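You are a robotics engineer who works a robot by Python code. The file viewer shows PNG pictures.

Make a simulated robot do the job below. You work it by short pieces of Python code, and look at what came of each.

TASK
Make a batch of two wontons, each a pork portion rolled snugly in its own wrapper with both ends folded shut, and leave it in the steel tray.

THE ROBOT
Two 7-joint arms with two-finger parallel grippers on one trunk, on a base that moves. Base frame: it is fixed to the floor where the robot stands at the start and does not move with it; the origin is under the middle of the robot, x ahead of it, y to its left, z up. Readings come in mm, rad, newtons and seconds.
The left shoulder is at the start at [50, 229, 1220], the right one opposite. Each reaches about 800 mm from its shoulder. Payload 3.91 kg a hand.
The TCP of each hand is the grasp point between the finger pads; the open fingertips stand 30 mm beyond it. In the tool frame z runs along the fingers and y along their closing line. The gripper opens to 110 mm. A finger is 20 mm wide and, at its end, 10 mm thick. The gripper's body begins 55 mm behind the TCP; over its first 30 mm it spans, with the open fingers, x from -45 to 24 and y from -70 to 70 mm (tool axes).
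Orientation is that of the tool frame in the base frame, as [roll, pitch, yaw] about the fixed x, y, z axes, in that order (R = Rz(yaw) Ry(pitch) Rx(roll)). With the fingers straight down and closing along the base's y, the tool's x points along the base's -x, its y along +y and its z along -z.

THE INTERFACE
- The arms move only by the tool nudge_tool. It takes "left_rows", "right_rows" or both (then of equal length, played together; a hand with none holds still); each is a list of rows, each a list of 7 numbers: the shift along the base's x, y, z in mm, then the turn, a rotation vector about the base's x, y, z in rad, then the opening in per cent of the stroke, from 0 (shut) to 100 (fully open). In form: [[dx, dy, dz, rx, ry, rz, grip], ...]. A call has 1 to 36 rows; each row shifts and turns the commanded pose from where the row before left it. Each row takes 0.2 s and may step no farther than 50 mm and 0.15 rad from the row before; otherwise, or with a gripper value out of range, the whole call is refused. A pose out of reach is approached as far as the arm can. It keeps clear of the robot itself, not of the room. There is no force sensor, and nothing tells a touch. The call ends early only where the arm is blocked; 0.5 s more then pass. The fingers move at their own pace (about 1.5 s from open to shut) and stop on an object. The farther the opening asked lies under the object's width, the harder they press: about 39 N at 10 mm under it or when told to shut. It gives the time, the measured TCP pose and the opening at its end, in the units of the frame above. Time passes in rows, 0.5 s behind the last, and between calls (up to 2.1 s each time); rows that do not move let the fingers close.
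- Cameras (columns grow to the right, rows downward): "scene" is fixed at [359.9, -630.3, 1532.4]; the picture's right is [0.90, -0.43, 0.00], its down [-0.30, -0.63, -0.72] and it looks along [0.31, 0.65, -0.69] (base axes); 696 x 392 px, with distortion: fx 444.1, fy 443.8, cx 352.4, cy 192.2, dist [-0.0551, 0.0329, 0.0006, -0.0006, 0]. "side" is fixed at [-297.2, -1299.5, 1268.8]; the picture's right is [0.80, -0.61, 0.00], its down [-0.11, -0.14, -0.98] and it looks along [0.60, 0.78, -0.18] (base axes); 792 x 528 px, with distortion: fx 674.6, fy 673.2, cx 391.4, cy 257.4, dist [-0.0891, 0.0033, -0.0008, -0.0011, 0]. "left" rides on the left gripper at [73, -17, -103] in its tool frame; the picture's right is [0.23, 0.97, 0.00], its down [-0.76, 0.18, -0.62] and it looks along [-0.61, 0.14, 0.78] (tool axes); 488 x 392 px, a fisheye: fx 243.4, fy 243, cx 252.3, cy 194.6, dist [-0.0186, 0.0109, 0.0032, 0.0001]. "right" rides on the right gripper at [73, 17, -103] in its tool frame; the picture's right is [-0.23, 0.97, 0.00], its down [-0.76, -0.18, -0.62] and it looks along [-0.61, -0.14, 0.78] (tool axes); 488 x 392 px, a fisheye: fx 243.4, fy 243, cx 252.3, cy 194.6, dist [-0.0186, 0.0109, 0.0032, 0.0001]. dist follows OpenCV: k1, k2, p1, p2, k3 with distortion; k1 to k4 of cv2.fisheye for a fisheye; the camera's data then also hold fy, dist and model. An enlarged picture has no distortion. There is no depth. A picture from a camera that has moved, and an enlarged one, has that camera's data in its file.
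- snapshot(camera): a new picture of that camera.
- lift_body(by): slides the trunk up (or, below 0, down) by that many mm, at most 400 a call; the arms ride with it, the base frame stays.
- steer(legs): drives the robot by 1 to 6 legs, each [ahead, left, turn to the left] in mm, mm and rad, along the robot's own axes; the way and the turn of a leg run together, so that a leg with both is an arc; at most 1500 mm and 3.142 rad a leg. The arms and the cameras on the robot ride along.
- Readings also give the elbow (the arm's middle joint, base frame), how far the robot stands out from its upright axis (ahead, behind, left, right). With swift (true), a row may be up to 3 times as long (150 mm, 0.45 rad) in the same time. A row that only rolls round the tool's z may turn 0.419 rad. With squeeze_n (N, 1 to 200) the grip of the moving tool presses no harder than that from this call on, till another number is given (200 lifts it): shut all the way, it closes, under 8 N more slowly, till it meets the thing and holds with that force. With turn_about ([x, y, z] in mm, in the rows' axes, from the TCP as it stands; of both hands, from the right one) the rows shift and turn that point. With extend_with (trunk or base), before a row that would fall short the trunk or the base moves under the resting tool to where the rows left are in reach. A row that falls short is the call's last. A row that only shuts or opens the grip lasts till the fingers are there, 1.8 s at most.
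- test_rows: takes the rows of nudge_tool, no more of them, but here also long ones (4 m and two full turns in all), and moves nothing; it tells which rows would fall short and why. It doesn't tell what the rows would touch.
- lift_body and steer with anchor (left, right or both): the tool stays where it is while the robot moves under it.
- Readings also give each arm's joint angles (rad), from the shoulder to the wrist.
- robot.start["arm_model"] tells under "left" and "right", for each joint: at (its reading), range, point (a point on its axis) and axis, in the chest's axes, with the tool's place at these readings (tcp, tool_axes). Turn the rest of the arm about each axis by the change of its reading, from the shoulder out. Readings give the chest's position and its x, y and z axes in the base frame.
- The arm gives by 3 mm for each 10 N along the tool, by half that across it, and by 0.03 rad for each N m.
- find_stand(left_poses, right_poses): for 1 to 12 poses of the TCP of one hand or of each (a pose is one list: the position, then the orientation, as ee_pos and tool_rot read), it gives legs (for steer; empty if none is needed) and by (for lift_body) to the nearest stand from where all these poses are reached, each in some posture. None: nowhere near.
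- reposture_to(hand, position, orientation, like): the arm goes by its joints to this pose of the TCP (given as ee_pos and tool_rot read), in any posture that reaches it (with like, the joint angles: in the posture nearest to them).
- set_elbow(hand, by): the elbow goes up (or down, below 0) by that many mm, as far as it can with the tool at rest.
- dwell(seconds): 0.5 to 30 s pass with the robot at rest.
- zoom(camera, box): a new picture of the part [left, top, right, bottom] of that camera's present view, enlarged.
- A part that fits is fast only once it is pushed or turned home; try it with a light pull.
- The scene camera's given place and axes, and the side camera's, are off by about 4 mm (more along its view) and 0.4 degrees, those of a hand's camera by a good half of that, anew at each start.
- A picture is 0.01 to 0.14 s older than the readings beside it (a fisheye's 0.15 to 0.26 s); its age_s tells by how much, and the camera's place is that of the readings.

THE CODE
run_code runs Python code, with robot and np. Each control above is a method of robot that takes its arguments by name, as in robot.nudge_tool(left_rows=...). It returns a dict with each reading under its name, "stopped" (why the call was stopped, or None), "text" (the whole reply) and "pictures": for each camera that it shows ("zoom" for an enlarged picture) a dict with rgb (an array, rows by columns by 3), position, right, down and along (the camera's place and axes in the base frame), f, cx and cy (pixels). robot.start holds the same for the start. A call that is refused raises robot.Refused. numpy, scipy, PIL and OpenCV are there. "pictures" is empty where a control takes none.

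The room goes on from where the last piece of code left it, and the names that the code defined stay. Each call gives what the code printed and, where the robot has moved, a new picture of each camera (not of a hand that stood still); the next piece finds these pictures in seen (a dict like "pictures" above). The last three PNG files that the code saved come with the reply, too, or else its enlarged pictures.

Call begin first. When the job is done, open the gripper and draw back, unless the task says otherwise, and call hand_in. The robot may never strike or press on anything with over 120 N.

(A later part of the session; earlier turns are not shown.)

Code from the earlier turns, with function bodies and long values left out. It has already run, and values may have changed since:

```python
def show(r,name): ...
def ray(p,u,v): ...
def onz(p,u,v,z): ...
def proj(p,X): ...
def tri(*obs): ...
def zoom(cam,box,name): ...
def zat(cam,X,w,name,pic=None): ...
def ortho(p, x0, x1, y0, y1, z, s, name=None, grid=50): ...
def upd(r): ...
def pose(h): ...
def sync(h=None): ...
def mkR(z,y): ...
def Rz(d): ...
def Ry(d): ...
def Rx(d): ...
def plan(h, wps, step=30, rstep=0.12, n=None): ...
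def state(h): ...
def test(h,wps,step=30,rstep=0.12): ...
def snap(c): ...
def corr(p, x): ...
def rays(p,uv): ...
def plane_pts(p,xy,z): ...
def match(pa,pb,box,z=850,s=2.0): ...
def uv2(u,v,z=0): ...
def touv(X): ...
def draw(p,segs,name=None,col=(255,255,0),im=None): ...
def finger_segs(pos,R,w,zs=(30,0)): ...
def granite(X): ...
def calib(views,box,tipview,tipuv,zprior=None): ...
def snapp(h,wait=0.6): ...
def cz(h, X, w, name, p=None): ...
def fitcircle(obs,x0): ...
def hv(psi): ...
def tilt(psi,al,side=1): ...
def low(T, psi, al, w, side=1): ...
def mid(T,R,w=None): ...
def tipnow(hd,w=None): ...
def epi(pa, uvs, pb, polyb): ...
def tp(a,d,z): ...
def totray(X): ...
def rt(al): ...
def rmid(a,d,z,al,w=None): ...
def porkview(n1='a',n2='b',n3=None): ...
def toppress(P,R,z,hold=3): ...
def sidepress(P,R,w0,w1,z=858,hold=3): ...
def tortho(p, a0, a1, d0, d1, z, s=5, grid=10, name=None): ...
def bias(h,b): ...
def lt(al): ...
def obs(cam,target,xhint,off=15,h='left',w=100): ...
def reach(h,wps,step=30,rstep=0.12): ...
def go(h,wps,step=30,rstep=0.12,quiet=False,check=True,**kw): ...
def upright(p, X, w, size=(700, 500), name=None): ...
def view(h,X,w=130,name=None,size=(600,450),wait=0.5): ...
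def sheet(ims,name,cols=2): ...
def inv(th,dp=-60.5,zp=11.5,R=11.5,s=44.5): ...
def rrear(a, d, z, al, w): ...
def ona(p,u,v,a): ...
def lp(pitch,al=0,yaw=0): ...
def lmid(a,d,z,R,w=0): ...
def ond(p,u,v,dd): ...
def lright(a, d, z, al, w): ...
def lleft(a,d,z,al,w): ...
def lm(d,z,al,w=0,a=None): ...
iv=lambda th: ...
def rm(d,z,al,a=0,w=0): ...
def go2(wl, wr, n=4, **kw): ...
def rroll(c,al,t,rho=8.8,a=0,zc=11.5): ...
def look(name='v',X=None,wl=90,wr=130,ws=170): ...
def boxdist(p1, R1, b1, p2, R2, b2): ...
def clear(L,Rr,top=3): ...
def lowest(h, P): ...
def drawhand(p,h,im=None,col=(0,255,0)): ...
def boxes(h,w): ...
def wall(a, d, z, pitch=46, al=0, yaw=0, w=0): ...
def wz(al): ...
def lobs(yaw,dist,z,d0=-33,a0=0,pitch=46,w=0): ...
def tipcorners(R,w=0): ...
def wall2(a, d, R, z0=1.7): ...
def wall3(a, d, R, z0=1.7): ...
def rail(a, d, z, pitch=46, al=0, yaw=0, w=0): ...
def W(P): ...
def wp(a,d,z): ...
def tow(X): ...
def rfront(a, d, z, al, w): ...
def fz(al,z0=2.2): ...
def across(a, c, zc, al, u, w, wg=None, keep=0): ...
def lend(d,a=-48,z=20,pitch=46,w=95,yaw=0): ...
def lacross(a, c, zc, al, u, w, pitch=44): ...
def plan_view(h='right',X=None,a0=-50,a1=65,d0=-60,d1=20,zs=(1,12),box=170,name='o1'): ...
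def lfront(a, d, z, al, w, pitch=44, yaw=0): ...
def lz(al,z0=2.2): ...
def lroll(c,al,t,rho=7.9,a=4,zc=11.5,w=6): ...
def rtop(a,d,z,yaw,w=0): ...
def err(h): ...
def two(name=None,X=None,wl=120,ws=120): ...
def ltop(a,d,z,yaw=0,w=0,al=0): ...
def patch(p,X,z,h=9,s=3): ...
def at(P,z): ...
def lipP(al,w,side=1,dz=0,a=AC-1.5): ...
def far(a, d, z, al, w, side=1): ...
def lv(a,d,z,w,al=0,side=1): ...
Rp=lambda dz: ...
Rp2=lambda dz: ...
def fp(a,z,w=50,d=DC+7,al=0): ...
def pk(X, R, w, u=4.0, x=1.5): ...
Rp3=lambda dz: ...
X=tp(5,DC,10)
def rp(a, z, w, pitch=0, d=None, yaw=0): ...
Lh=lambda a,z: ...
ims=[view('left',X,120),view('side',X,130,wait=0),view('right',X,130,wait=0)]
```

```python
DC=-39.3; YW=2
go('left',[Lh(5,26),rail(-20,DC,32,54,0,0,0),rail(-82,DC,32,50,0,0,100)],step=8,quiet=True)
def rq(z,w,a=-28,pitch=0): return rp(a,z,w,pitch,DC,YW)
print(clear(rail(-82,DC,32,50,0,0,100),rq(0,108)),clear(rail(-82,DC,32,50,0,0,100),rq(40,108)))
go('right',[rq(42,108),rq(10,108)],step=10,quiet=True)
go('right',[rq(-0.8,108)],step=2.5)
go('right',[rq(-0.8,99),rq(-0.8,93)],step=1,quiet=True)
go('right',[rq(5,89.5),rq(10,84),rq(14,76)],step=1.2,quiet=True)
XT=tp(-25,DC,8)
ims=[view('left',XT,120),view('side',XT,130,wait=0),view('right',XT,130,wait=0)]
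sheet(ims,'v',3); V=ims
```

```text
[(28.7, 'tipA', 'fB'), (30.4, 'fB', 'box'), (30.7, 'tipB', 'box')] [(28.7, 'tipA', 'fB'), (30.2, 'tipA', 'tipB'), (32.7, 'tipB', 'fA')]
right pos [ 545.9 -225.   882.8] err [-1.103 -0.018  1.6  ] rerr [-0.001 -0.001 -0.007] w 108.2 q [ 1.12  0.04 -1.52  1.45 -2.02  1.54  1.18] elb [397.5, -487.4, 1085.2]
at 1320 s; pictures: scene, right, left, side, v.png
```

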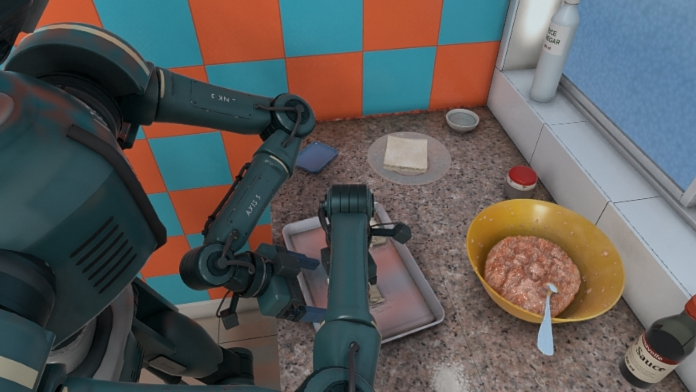

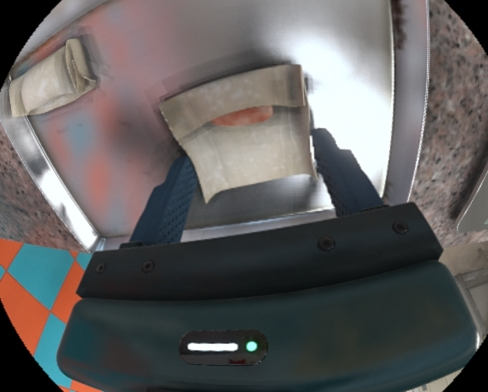

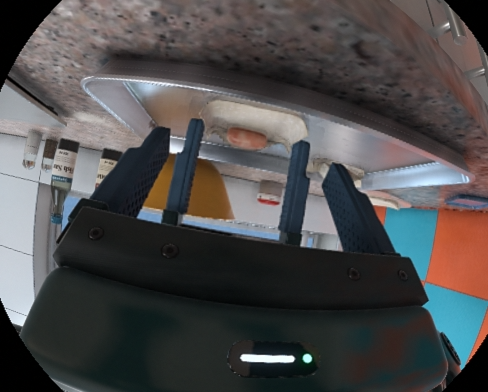

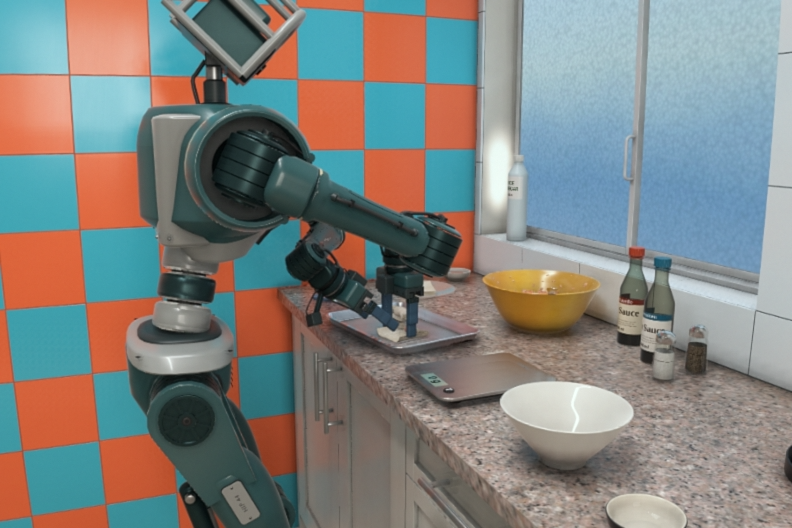

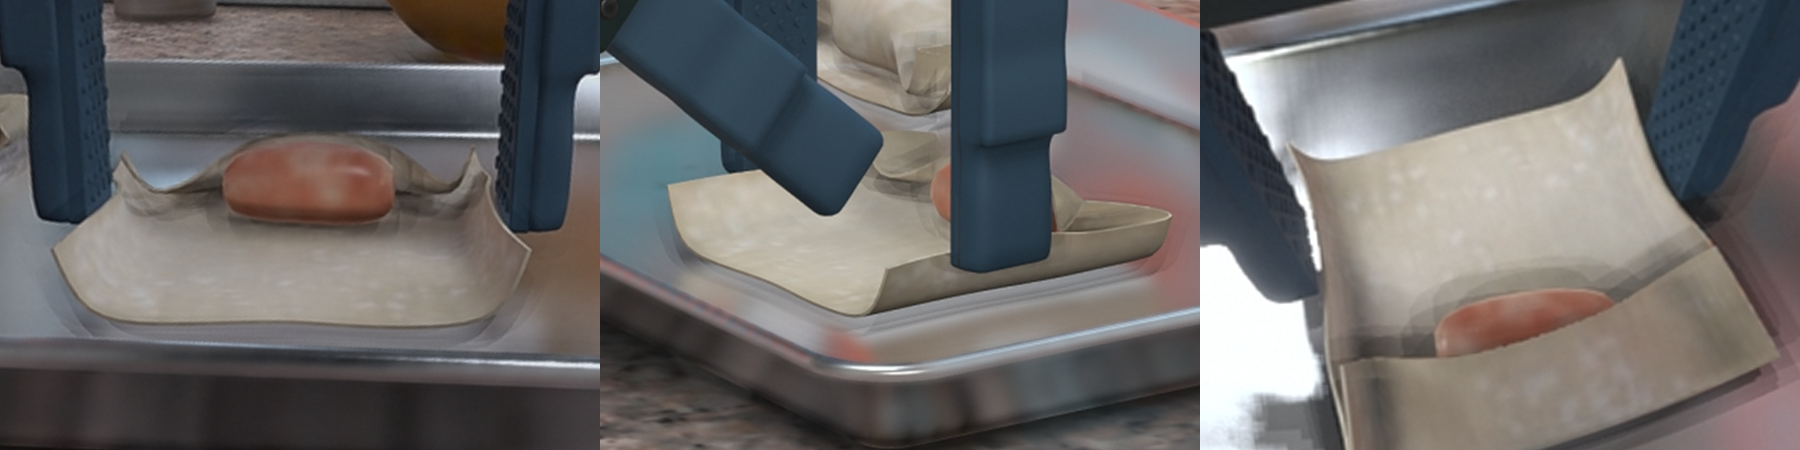

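```python
go('right',[rq(15.5,66),rq(15.5,56)],step=1.0,quiet=True)
ims=[view('left',XT,110),view('side',XT,130,wait=0),view('right',XT,130,wait=0)]
go('right',[rq(15,49),rq(13.5,42)],step=1.0,quiet=True)
ims+=[view('left',XT,110),view('side',XT,130,wait=0),view('right',XT,130,wait=0)]
sheet(ims,'v',3); V=ims
```

```text
at 1324 s; pictures: scene, right, side, v.png
```

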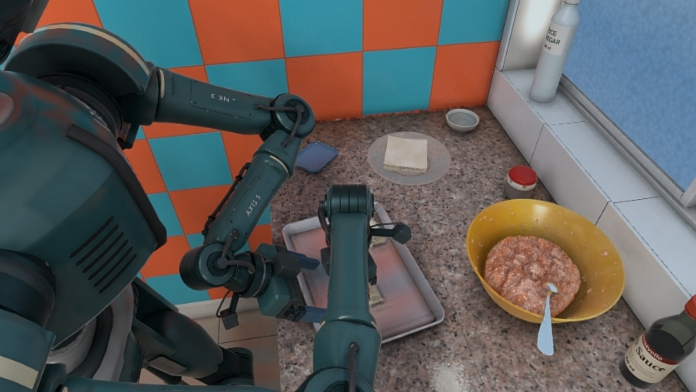

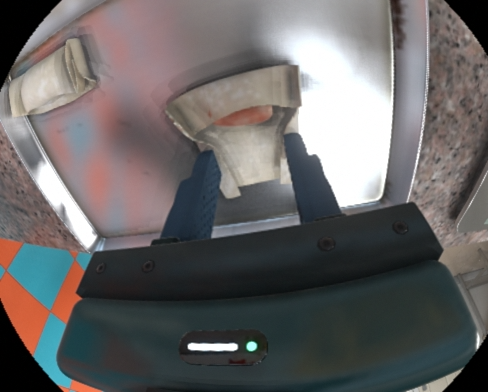

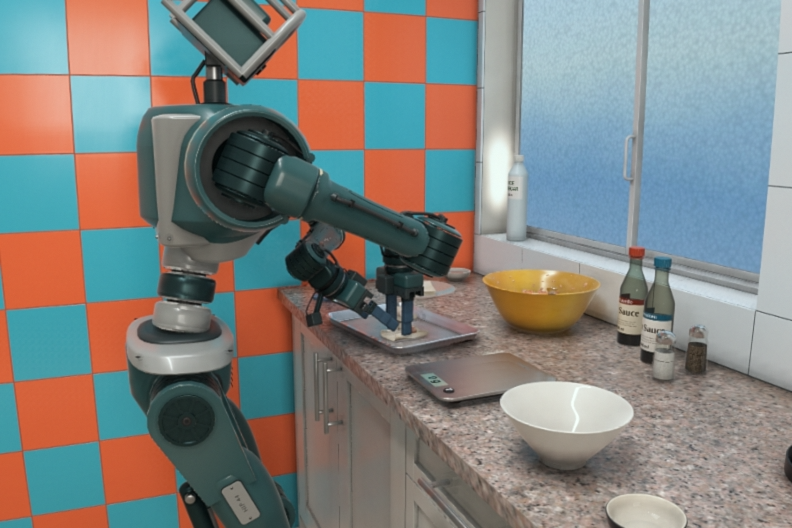

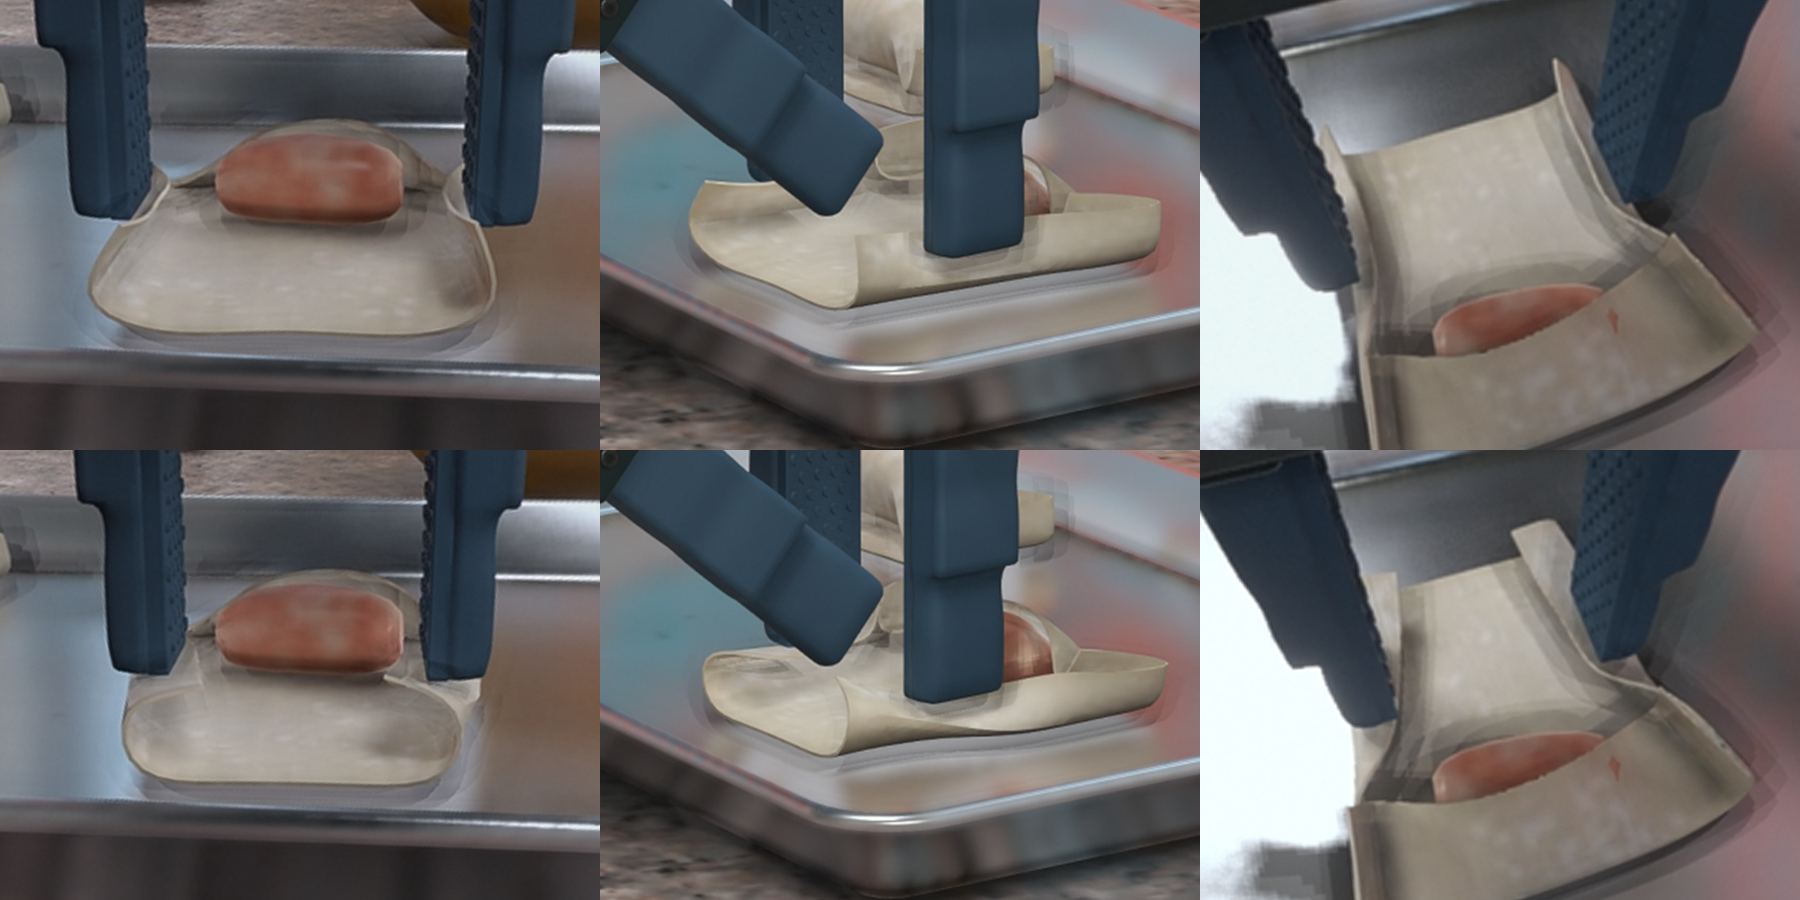

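```python
go('right',[rq(12,36),rq(9.5,31)],step=0.8,quiet=True)
ims=[view('left',XT,110),view('side',XT,130,wait=0),view('right',XT,130,wait=0)]
go('right',[rq(4,31)],step=1.0,quiet=True)
ims+=[view('left',XT,110),view('side',XT,130,wait=0),view('right',XT,130,wait=0)]
sheet(ims,'v',3); V=ims
z=plan_view('right',a0=-65,a1=35,d0=-95,d1=15,zs=(3,),box=260)
```

```text
cam [ 42. -56. 134.]
at 1329 s; pictures: scene, right, side, v.png, o1.png
```

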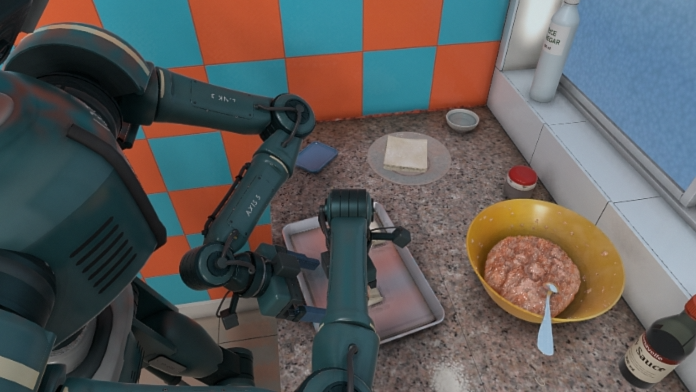

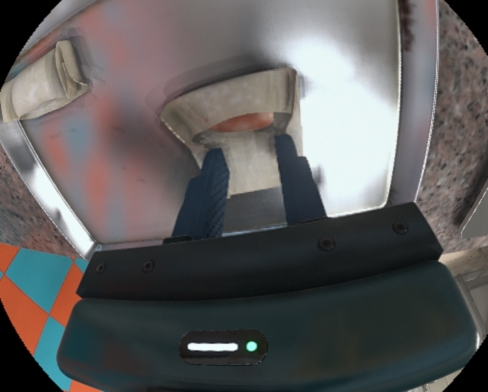

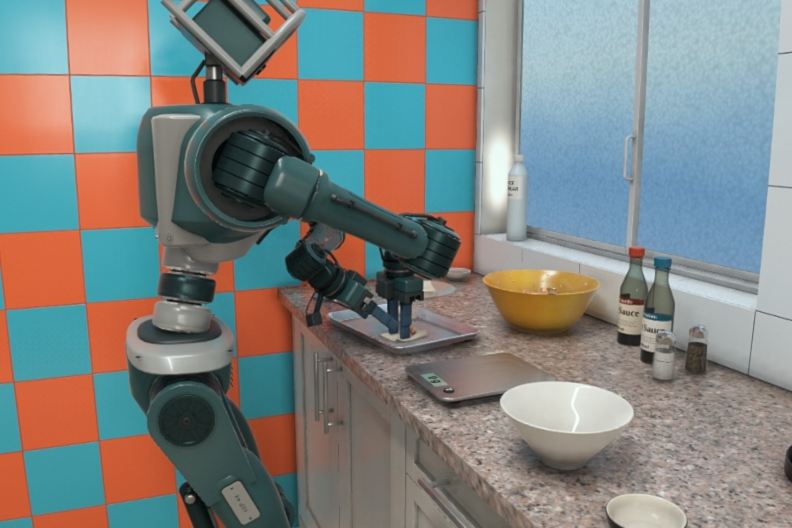

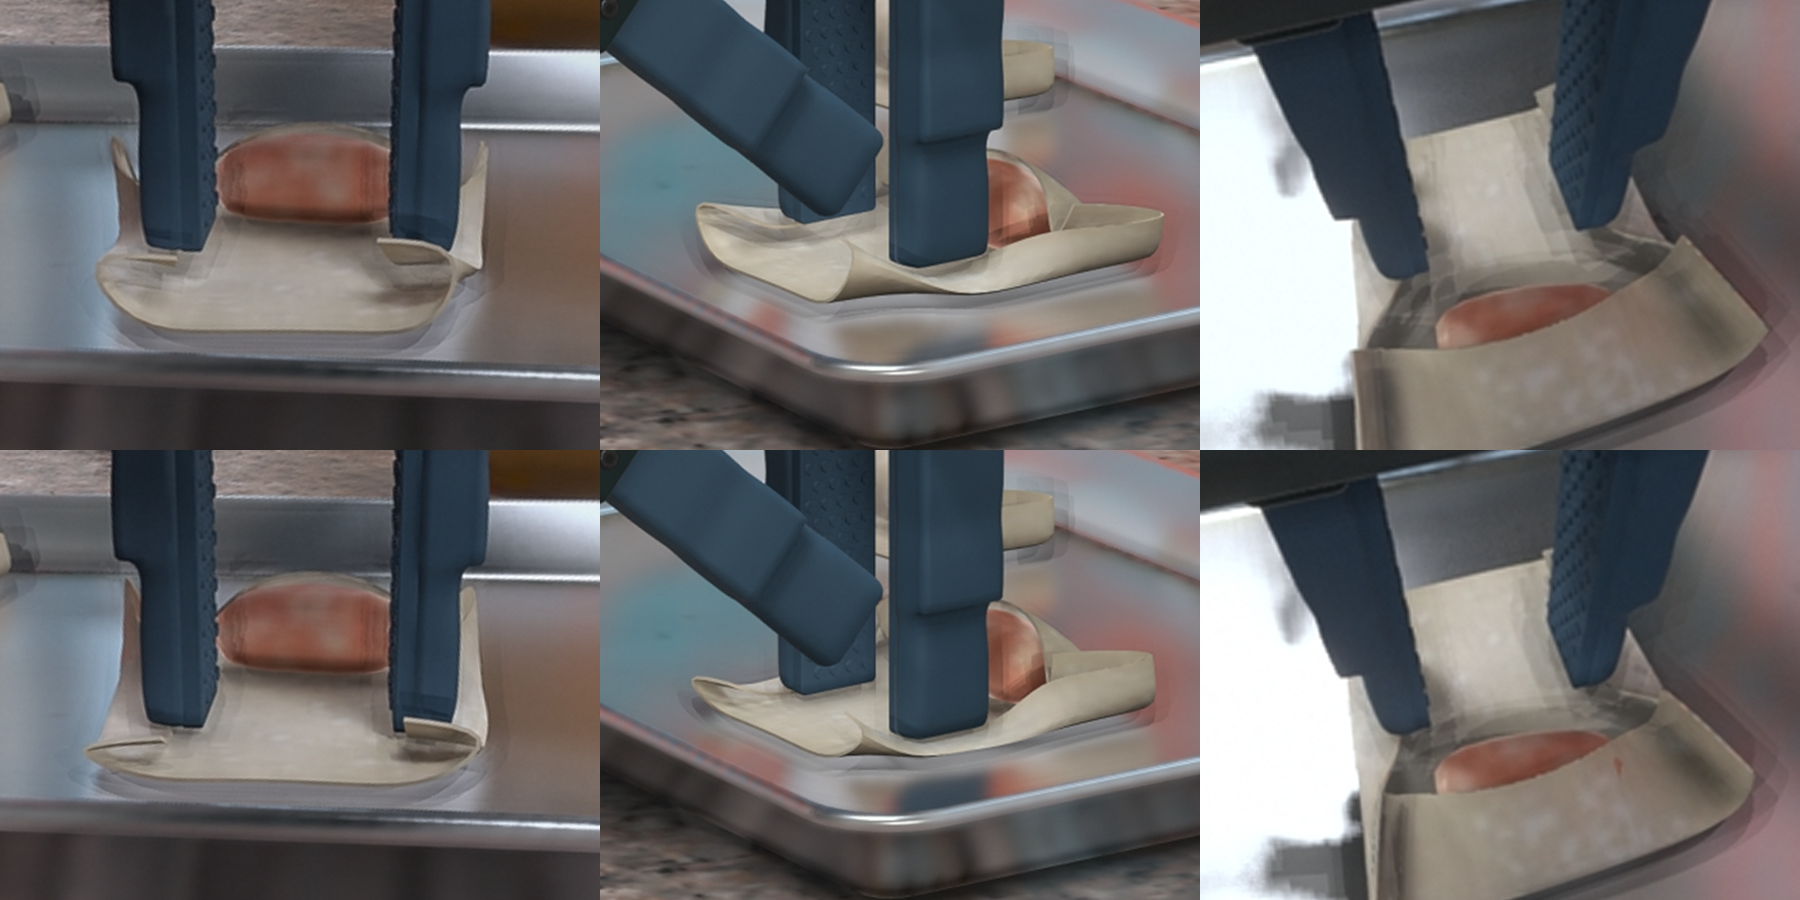

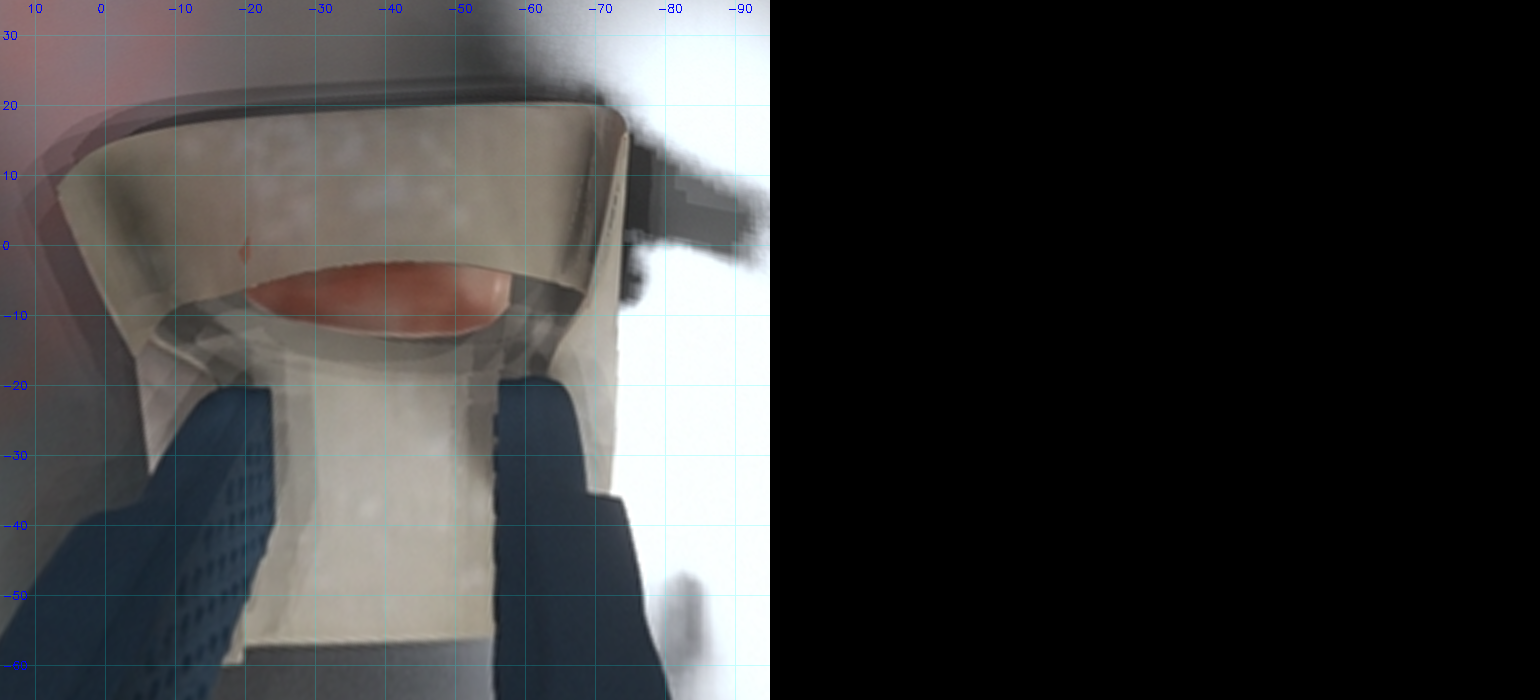

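```python
go('right',[rq(12,31),rq(19,31)],step=2,quiet=True)
ims=[view('left',XT,120),view('side',XT,130,wait=0),view('right',XT,130,wait=0)]
sheet(ims,'v',3); V=ims
```

```text
at 1331 s; pictures: scene, right, side, v.png
```

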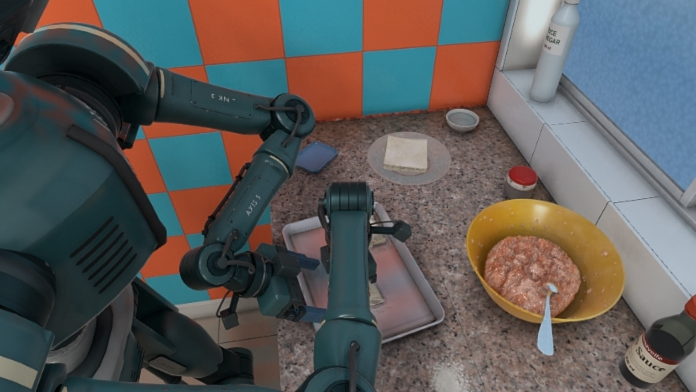

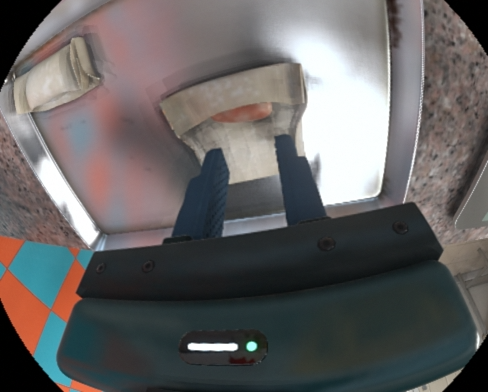

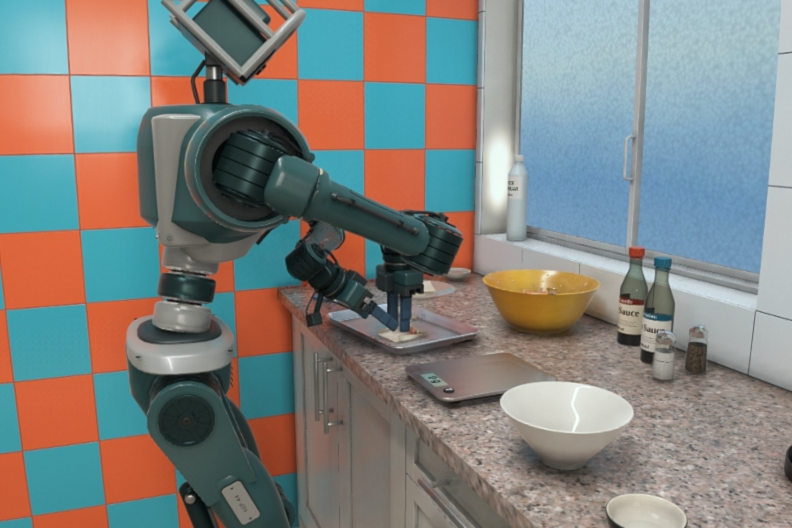

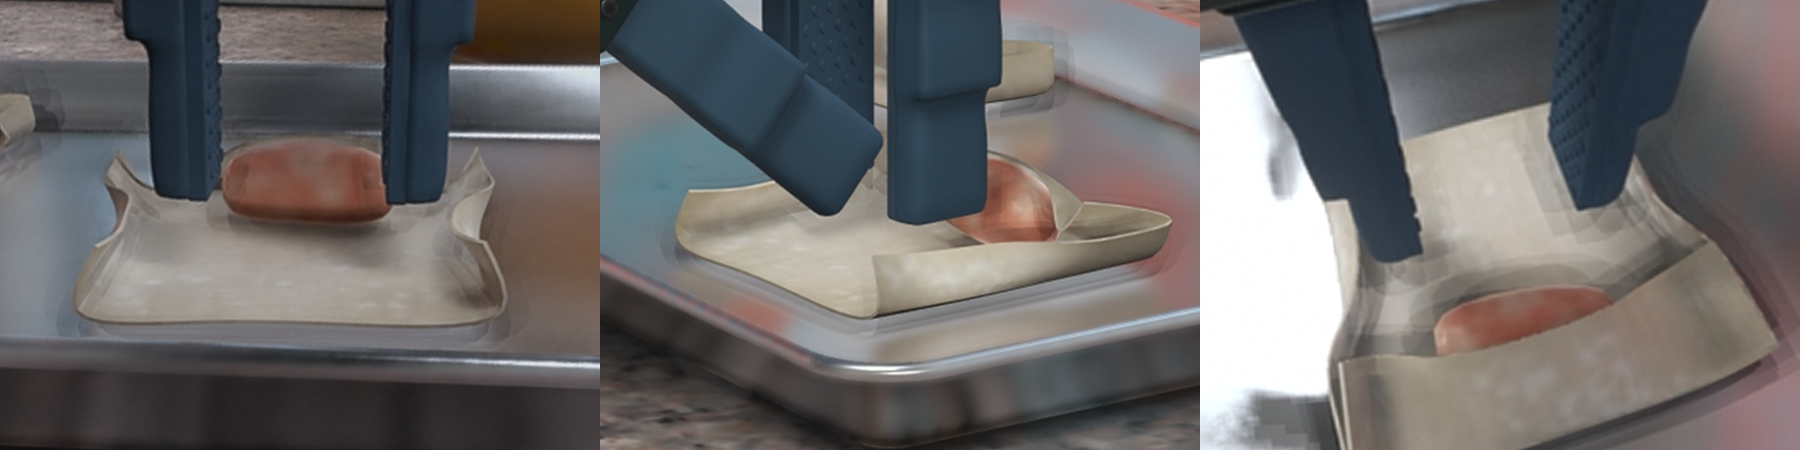

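```python
go('right',[rq(19,28,-45),rq(3.2,28,-45)],step=4,quiet=True)
go('right',[rq(3.2,w,-45) for w in (40,48,54,60,66,72,78)],step=1,quiet=True)
ims=[view('left',XT,130),view('side',XT,140,wait=0)]
go('right',[rq(20,78,-45),rq(22,40,-35),rq(20,34,-24),rq(3.2,34,-24)],step=4,quiet=True)
go('right',[rq(3.2,w,-24) for w in (42,48,54,60,66,72,78)],step=1,quiet=True)
go('right',[rq(24,78,-24),rq(26,100,-35)],step=4,quiet=True)
ims+=[view('left',XT,130),view('side',XT,140,wait=0)]
sheet(ims,'v'); V=ims
z=plan_view('right',a0=-65,a1=35,d0=-95,d1=15,zs=(1,7),box=260)
```

```text
cam [ 36. -57. 157.]
at 1345 s; pictures: scene, right, side, v.png, o1.png
```

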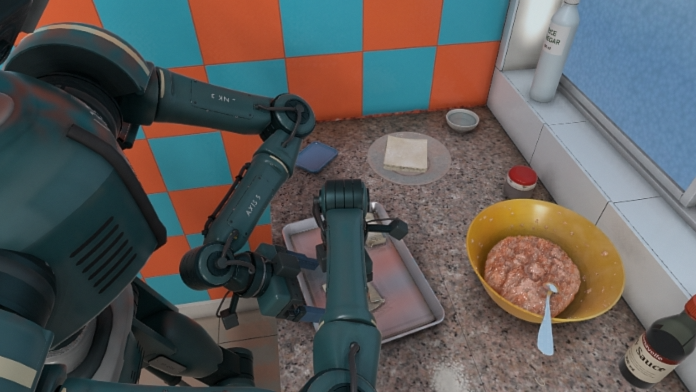

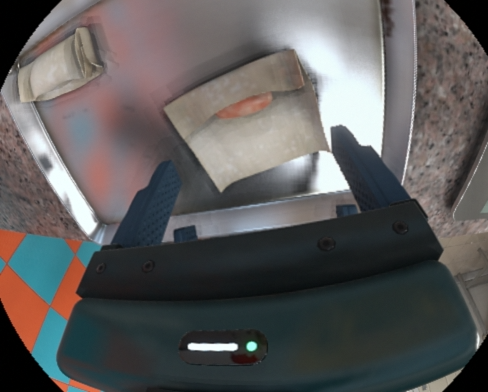

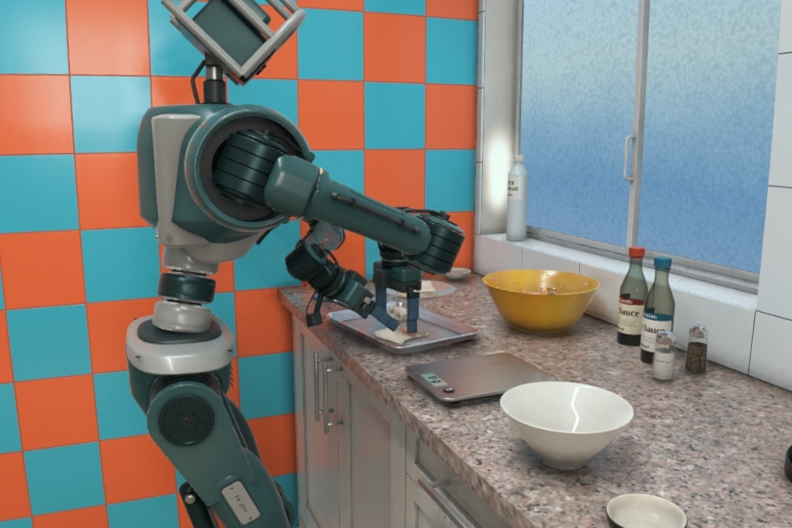

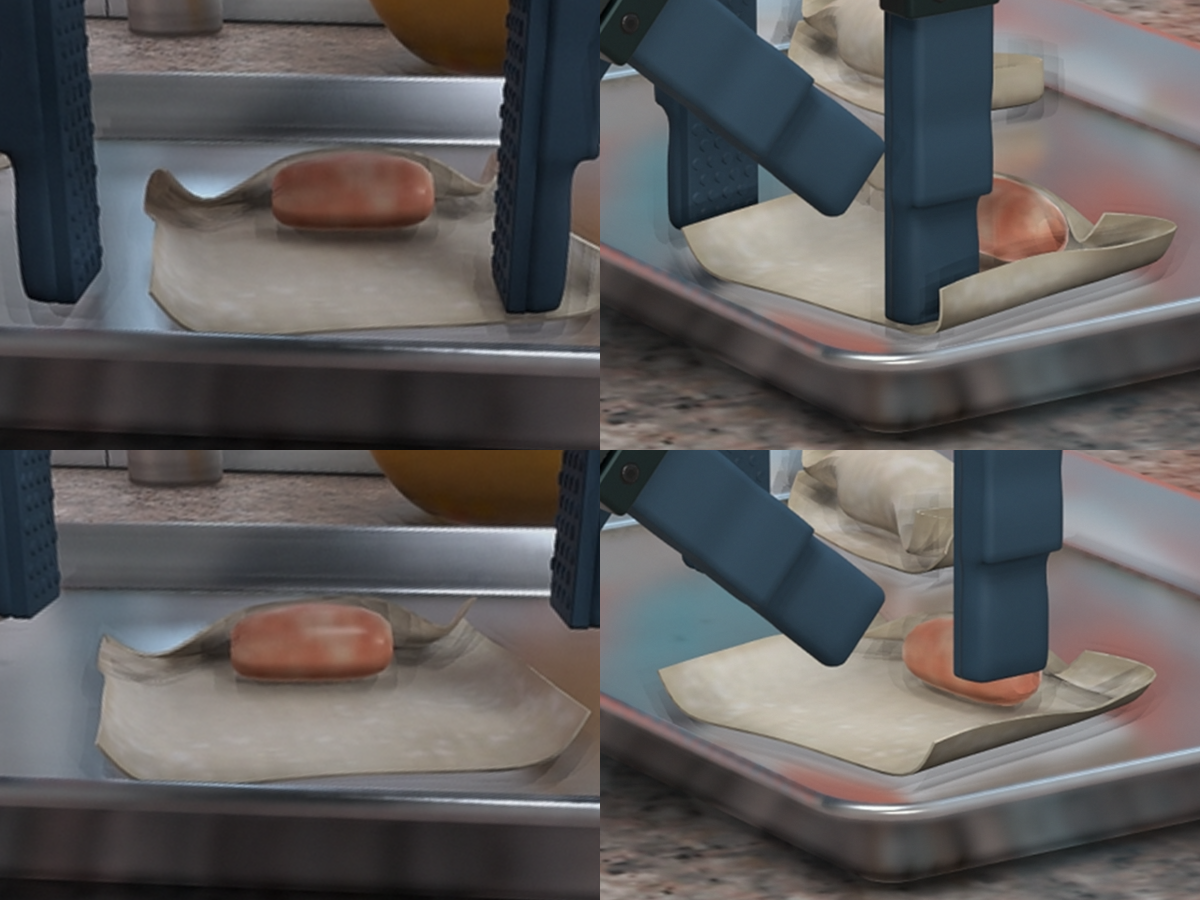

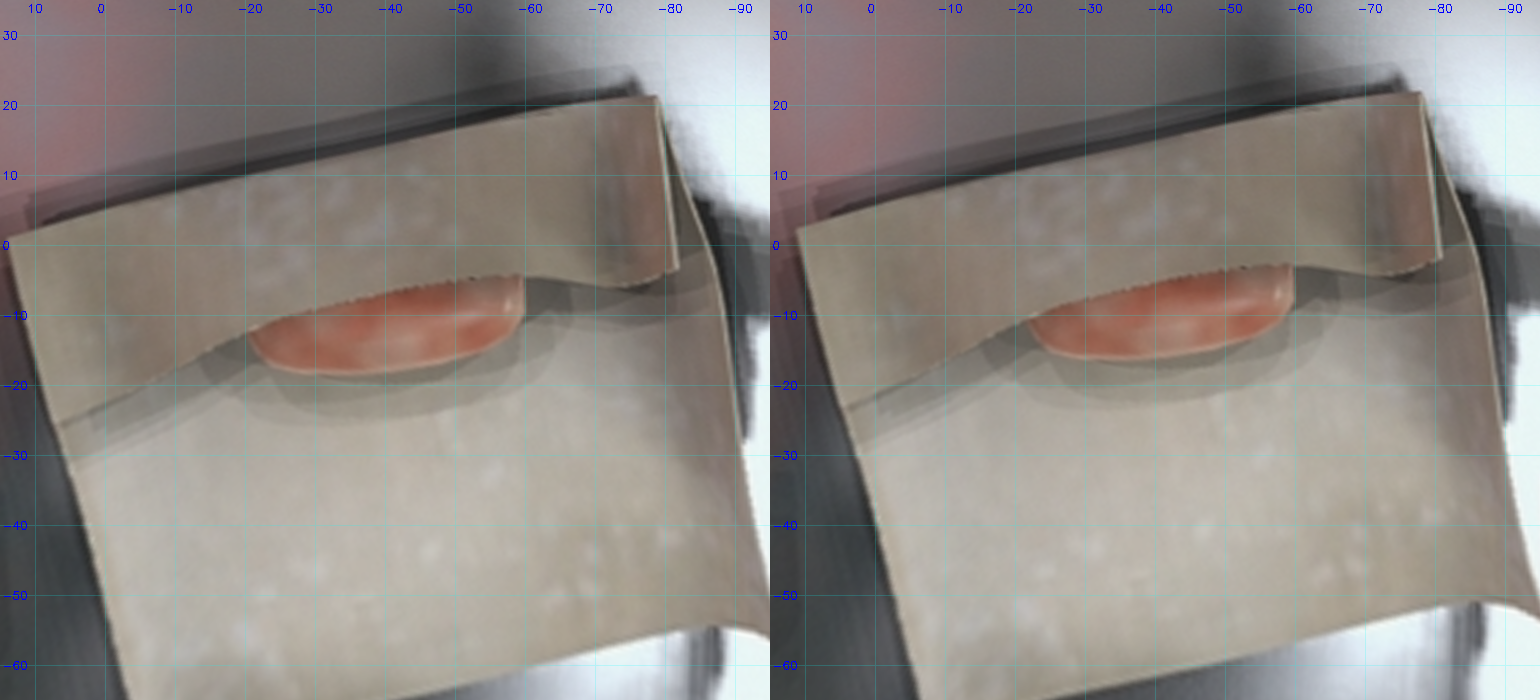

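```python
go('right',[rp(-35,22,40,0,-44.8,13.2),rp(-35,5,40,0,-44.8,13.2)],step=6,quiet=True)
go('right',[rp(-35,0.2,40,0,-44.8,13.2)],step=1.5)
go('right',[rp(-26.3,0.2,40,0,-37,0)],step=1.5,rstep=0.025)
DC=-37; YW=0
go('right',[rq(8,40,-26),rq(28,40,-26),rq(30,104,-30)],step=4,quiet=True)
ims=[view('left',XT,130),view('side',XT,140,wait=0)]
sheet(ims,'v'); V=ims
z=plan_view('right',a0=-65,a1=35,d0=-95,d1=20,zs=(1,7),box=260)
```

```text
right pos [ 538.6 -230.7  883.8] err [-0.993 -0.784  1.6  ] rerr [ 0.001 -0.004 -0.009] w 40.4 q [ 1.14  0.06 -1.55  1.5  -2.    1.53  1.01] elb [399.8, -498.6, 1097.5]
right pos [ 547.1 -223.4  882.3] err [-1.778 -0.578  0.1  ] rerr [-0.002 -0.007 -0.   ] w 40.6 q [ 1.13  0.03 -1.53  1.44 -2.02  1.54  1.21] elb [400.2, -486.9, 1090.3]
cam [ 38. -57. 160.]
at 1354 s; pictures: scene, right, side, v.png, o1.png
```

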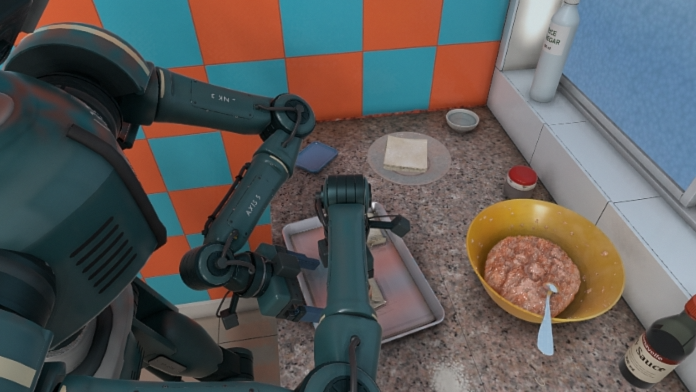

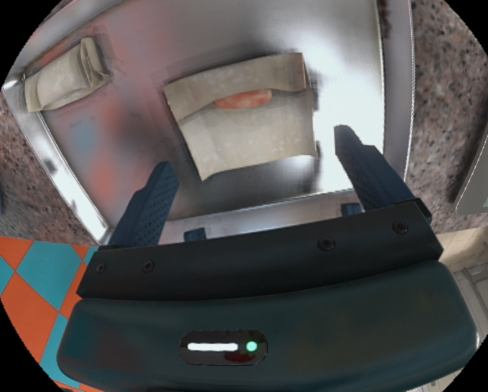

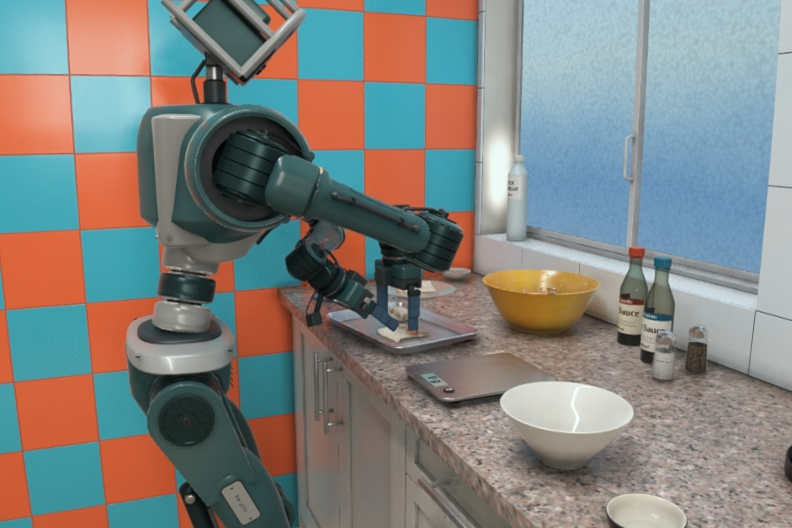

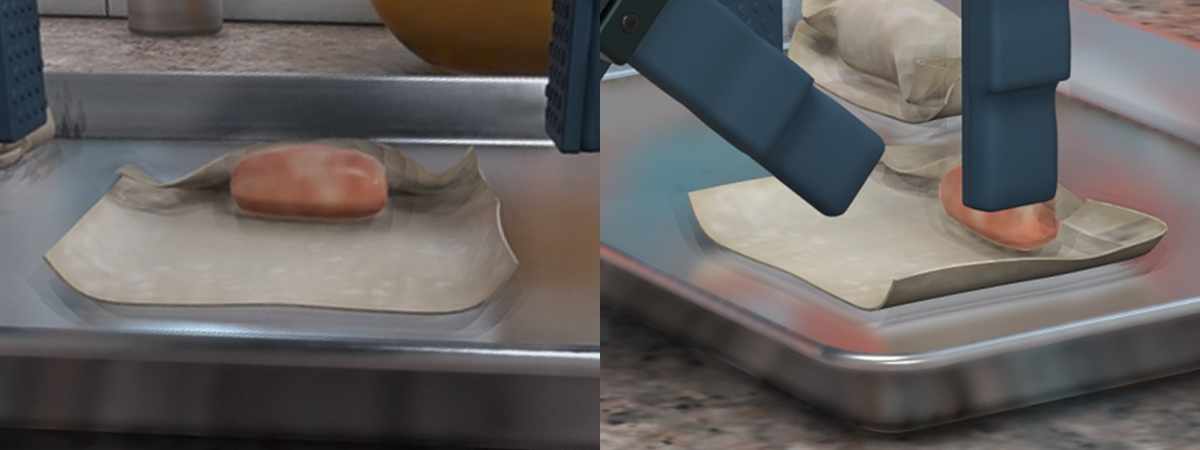

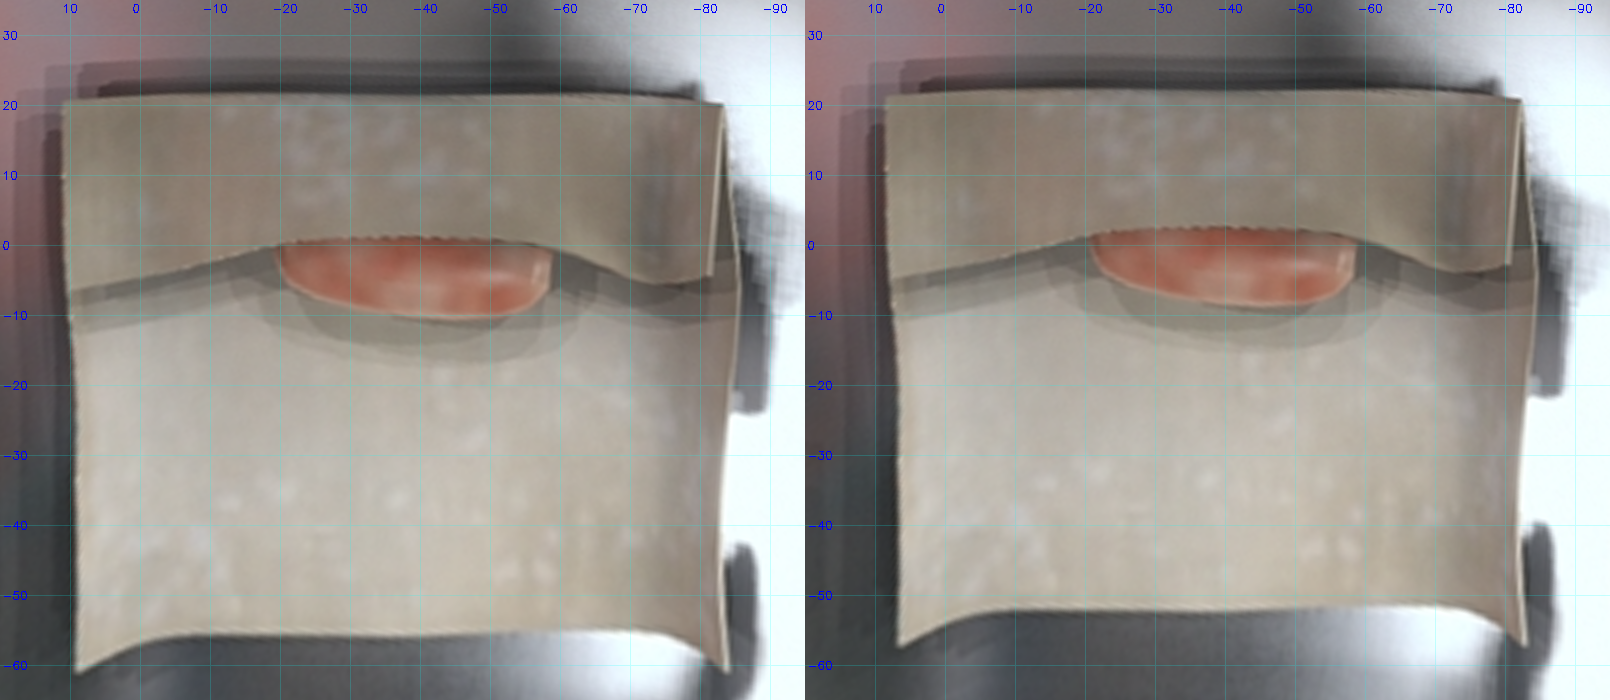

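```python
DC=-38.3
go('right',[rq(4.5,102,-39)],step=5,quiet=True)
go('right',[rq(4.5,93,-39),rq(4.5,86,-39),rq(9,79,-39),rq(14,68,-39),rq(17.5,54,-39)],step=1.2,quiet=True)
ims=[view('left',XT,110),view('side',XT,130,wait=0),view('right',XT,130,wait=0)]
go('right',[rq(18.5,46,-39),rq(19,38,-39),rq(19,30,-39)],step=1.2,quiet=True)
ims+=[view('left',XT,110),view('side',XT,130,wait=0),view('right',XT,130,wait=0)]
sheet(ims,'v',3); V=ims
```

```text
at 1361 s; pictures: scene, right, side, v.png
```

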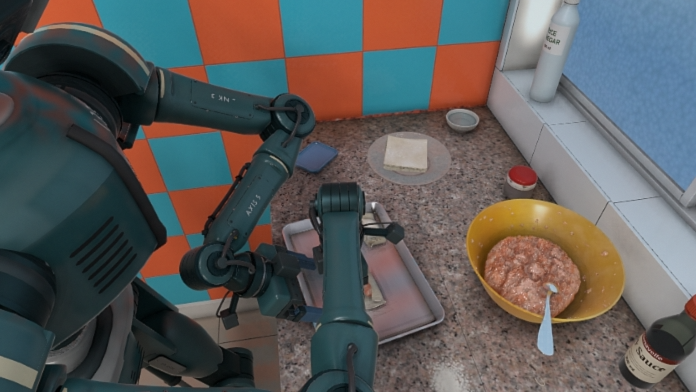

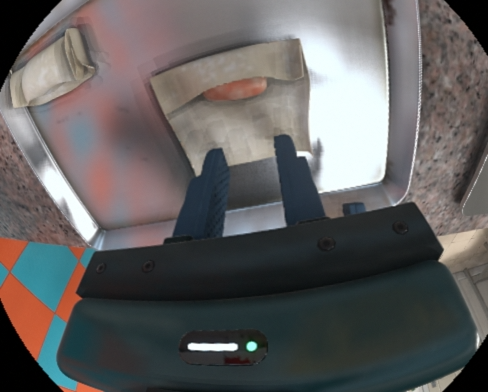

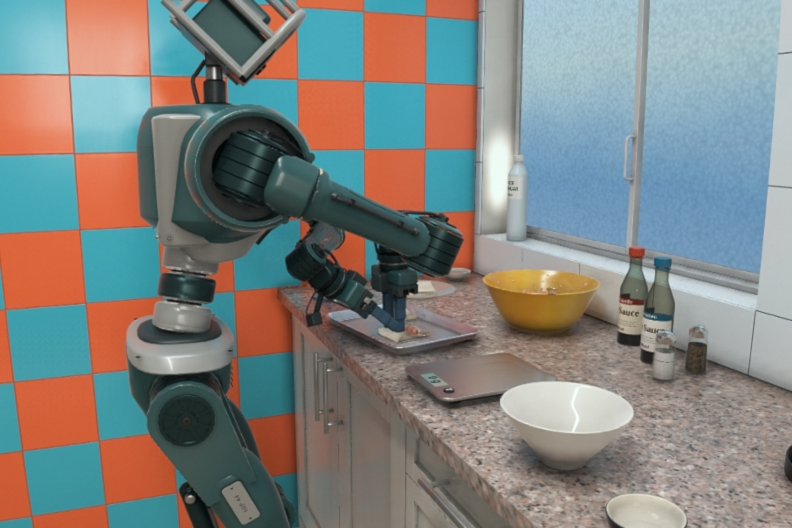

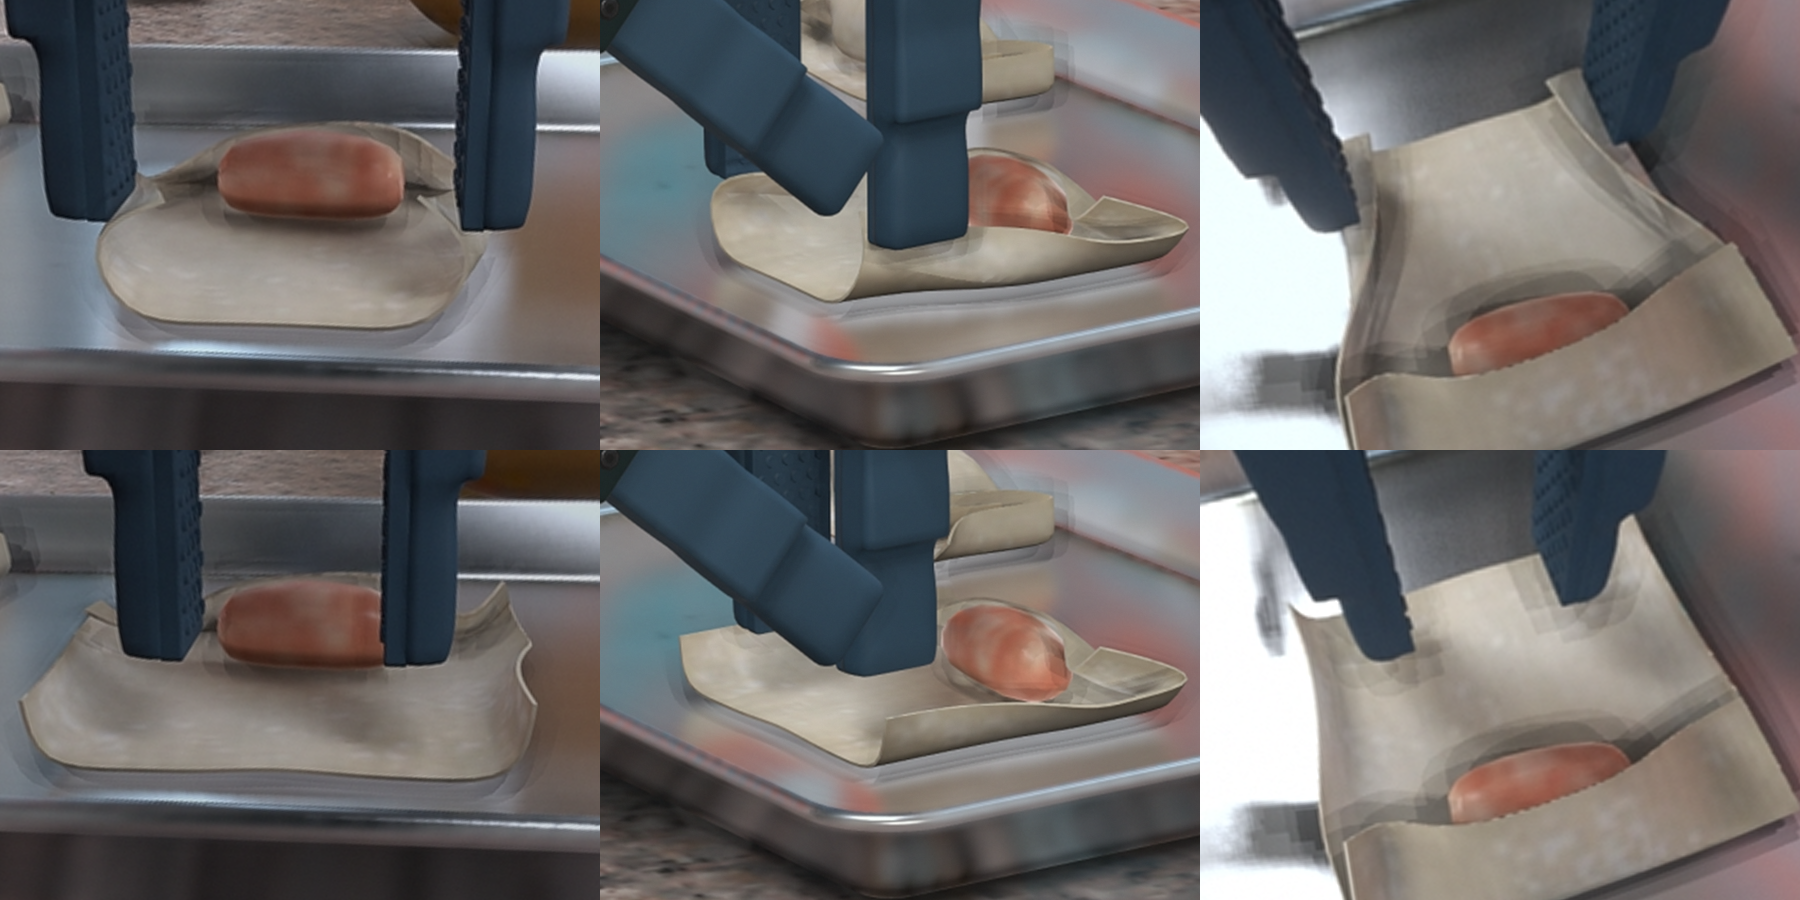

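```python
go('right',[rq(32,104,-30)],step=6,quiet=True)
z=plan_view('right',a0=-65,a1=35,d0=-95,d1=20,zs=(1,11),box=260)
ims=[view('left',XT,120),view('side',XT,130,wait=0)]
sheet(ims,'v'); V=ims
```

```text
cam [ 39. -57. 161.]
at 1363 s; pictures: scene, right, side, o1.png, v.png
```

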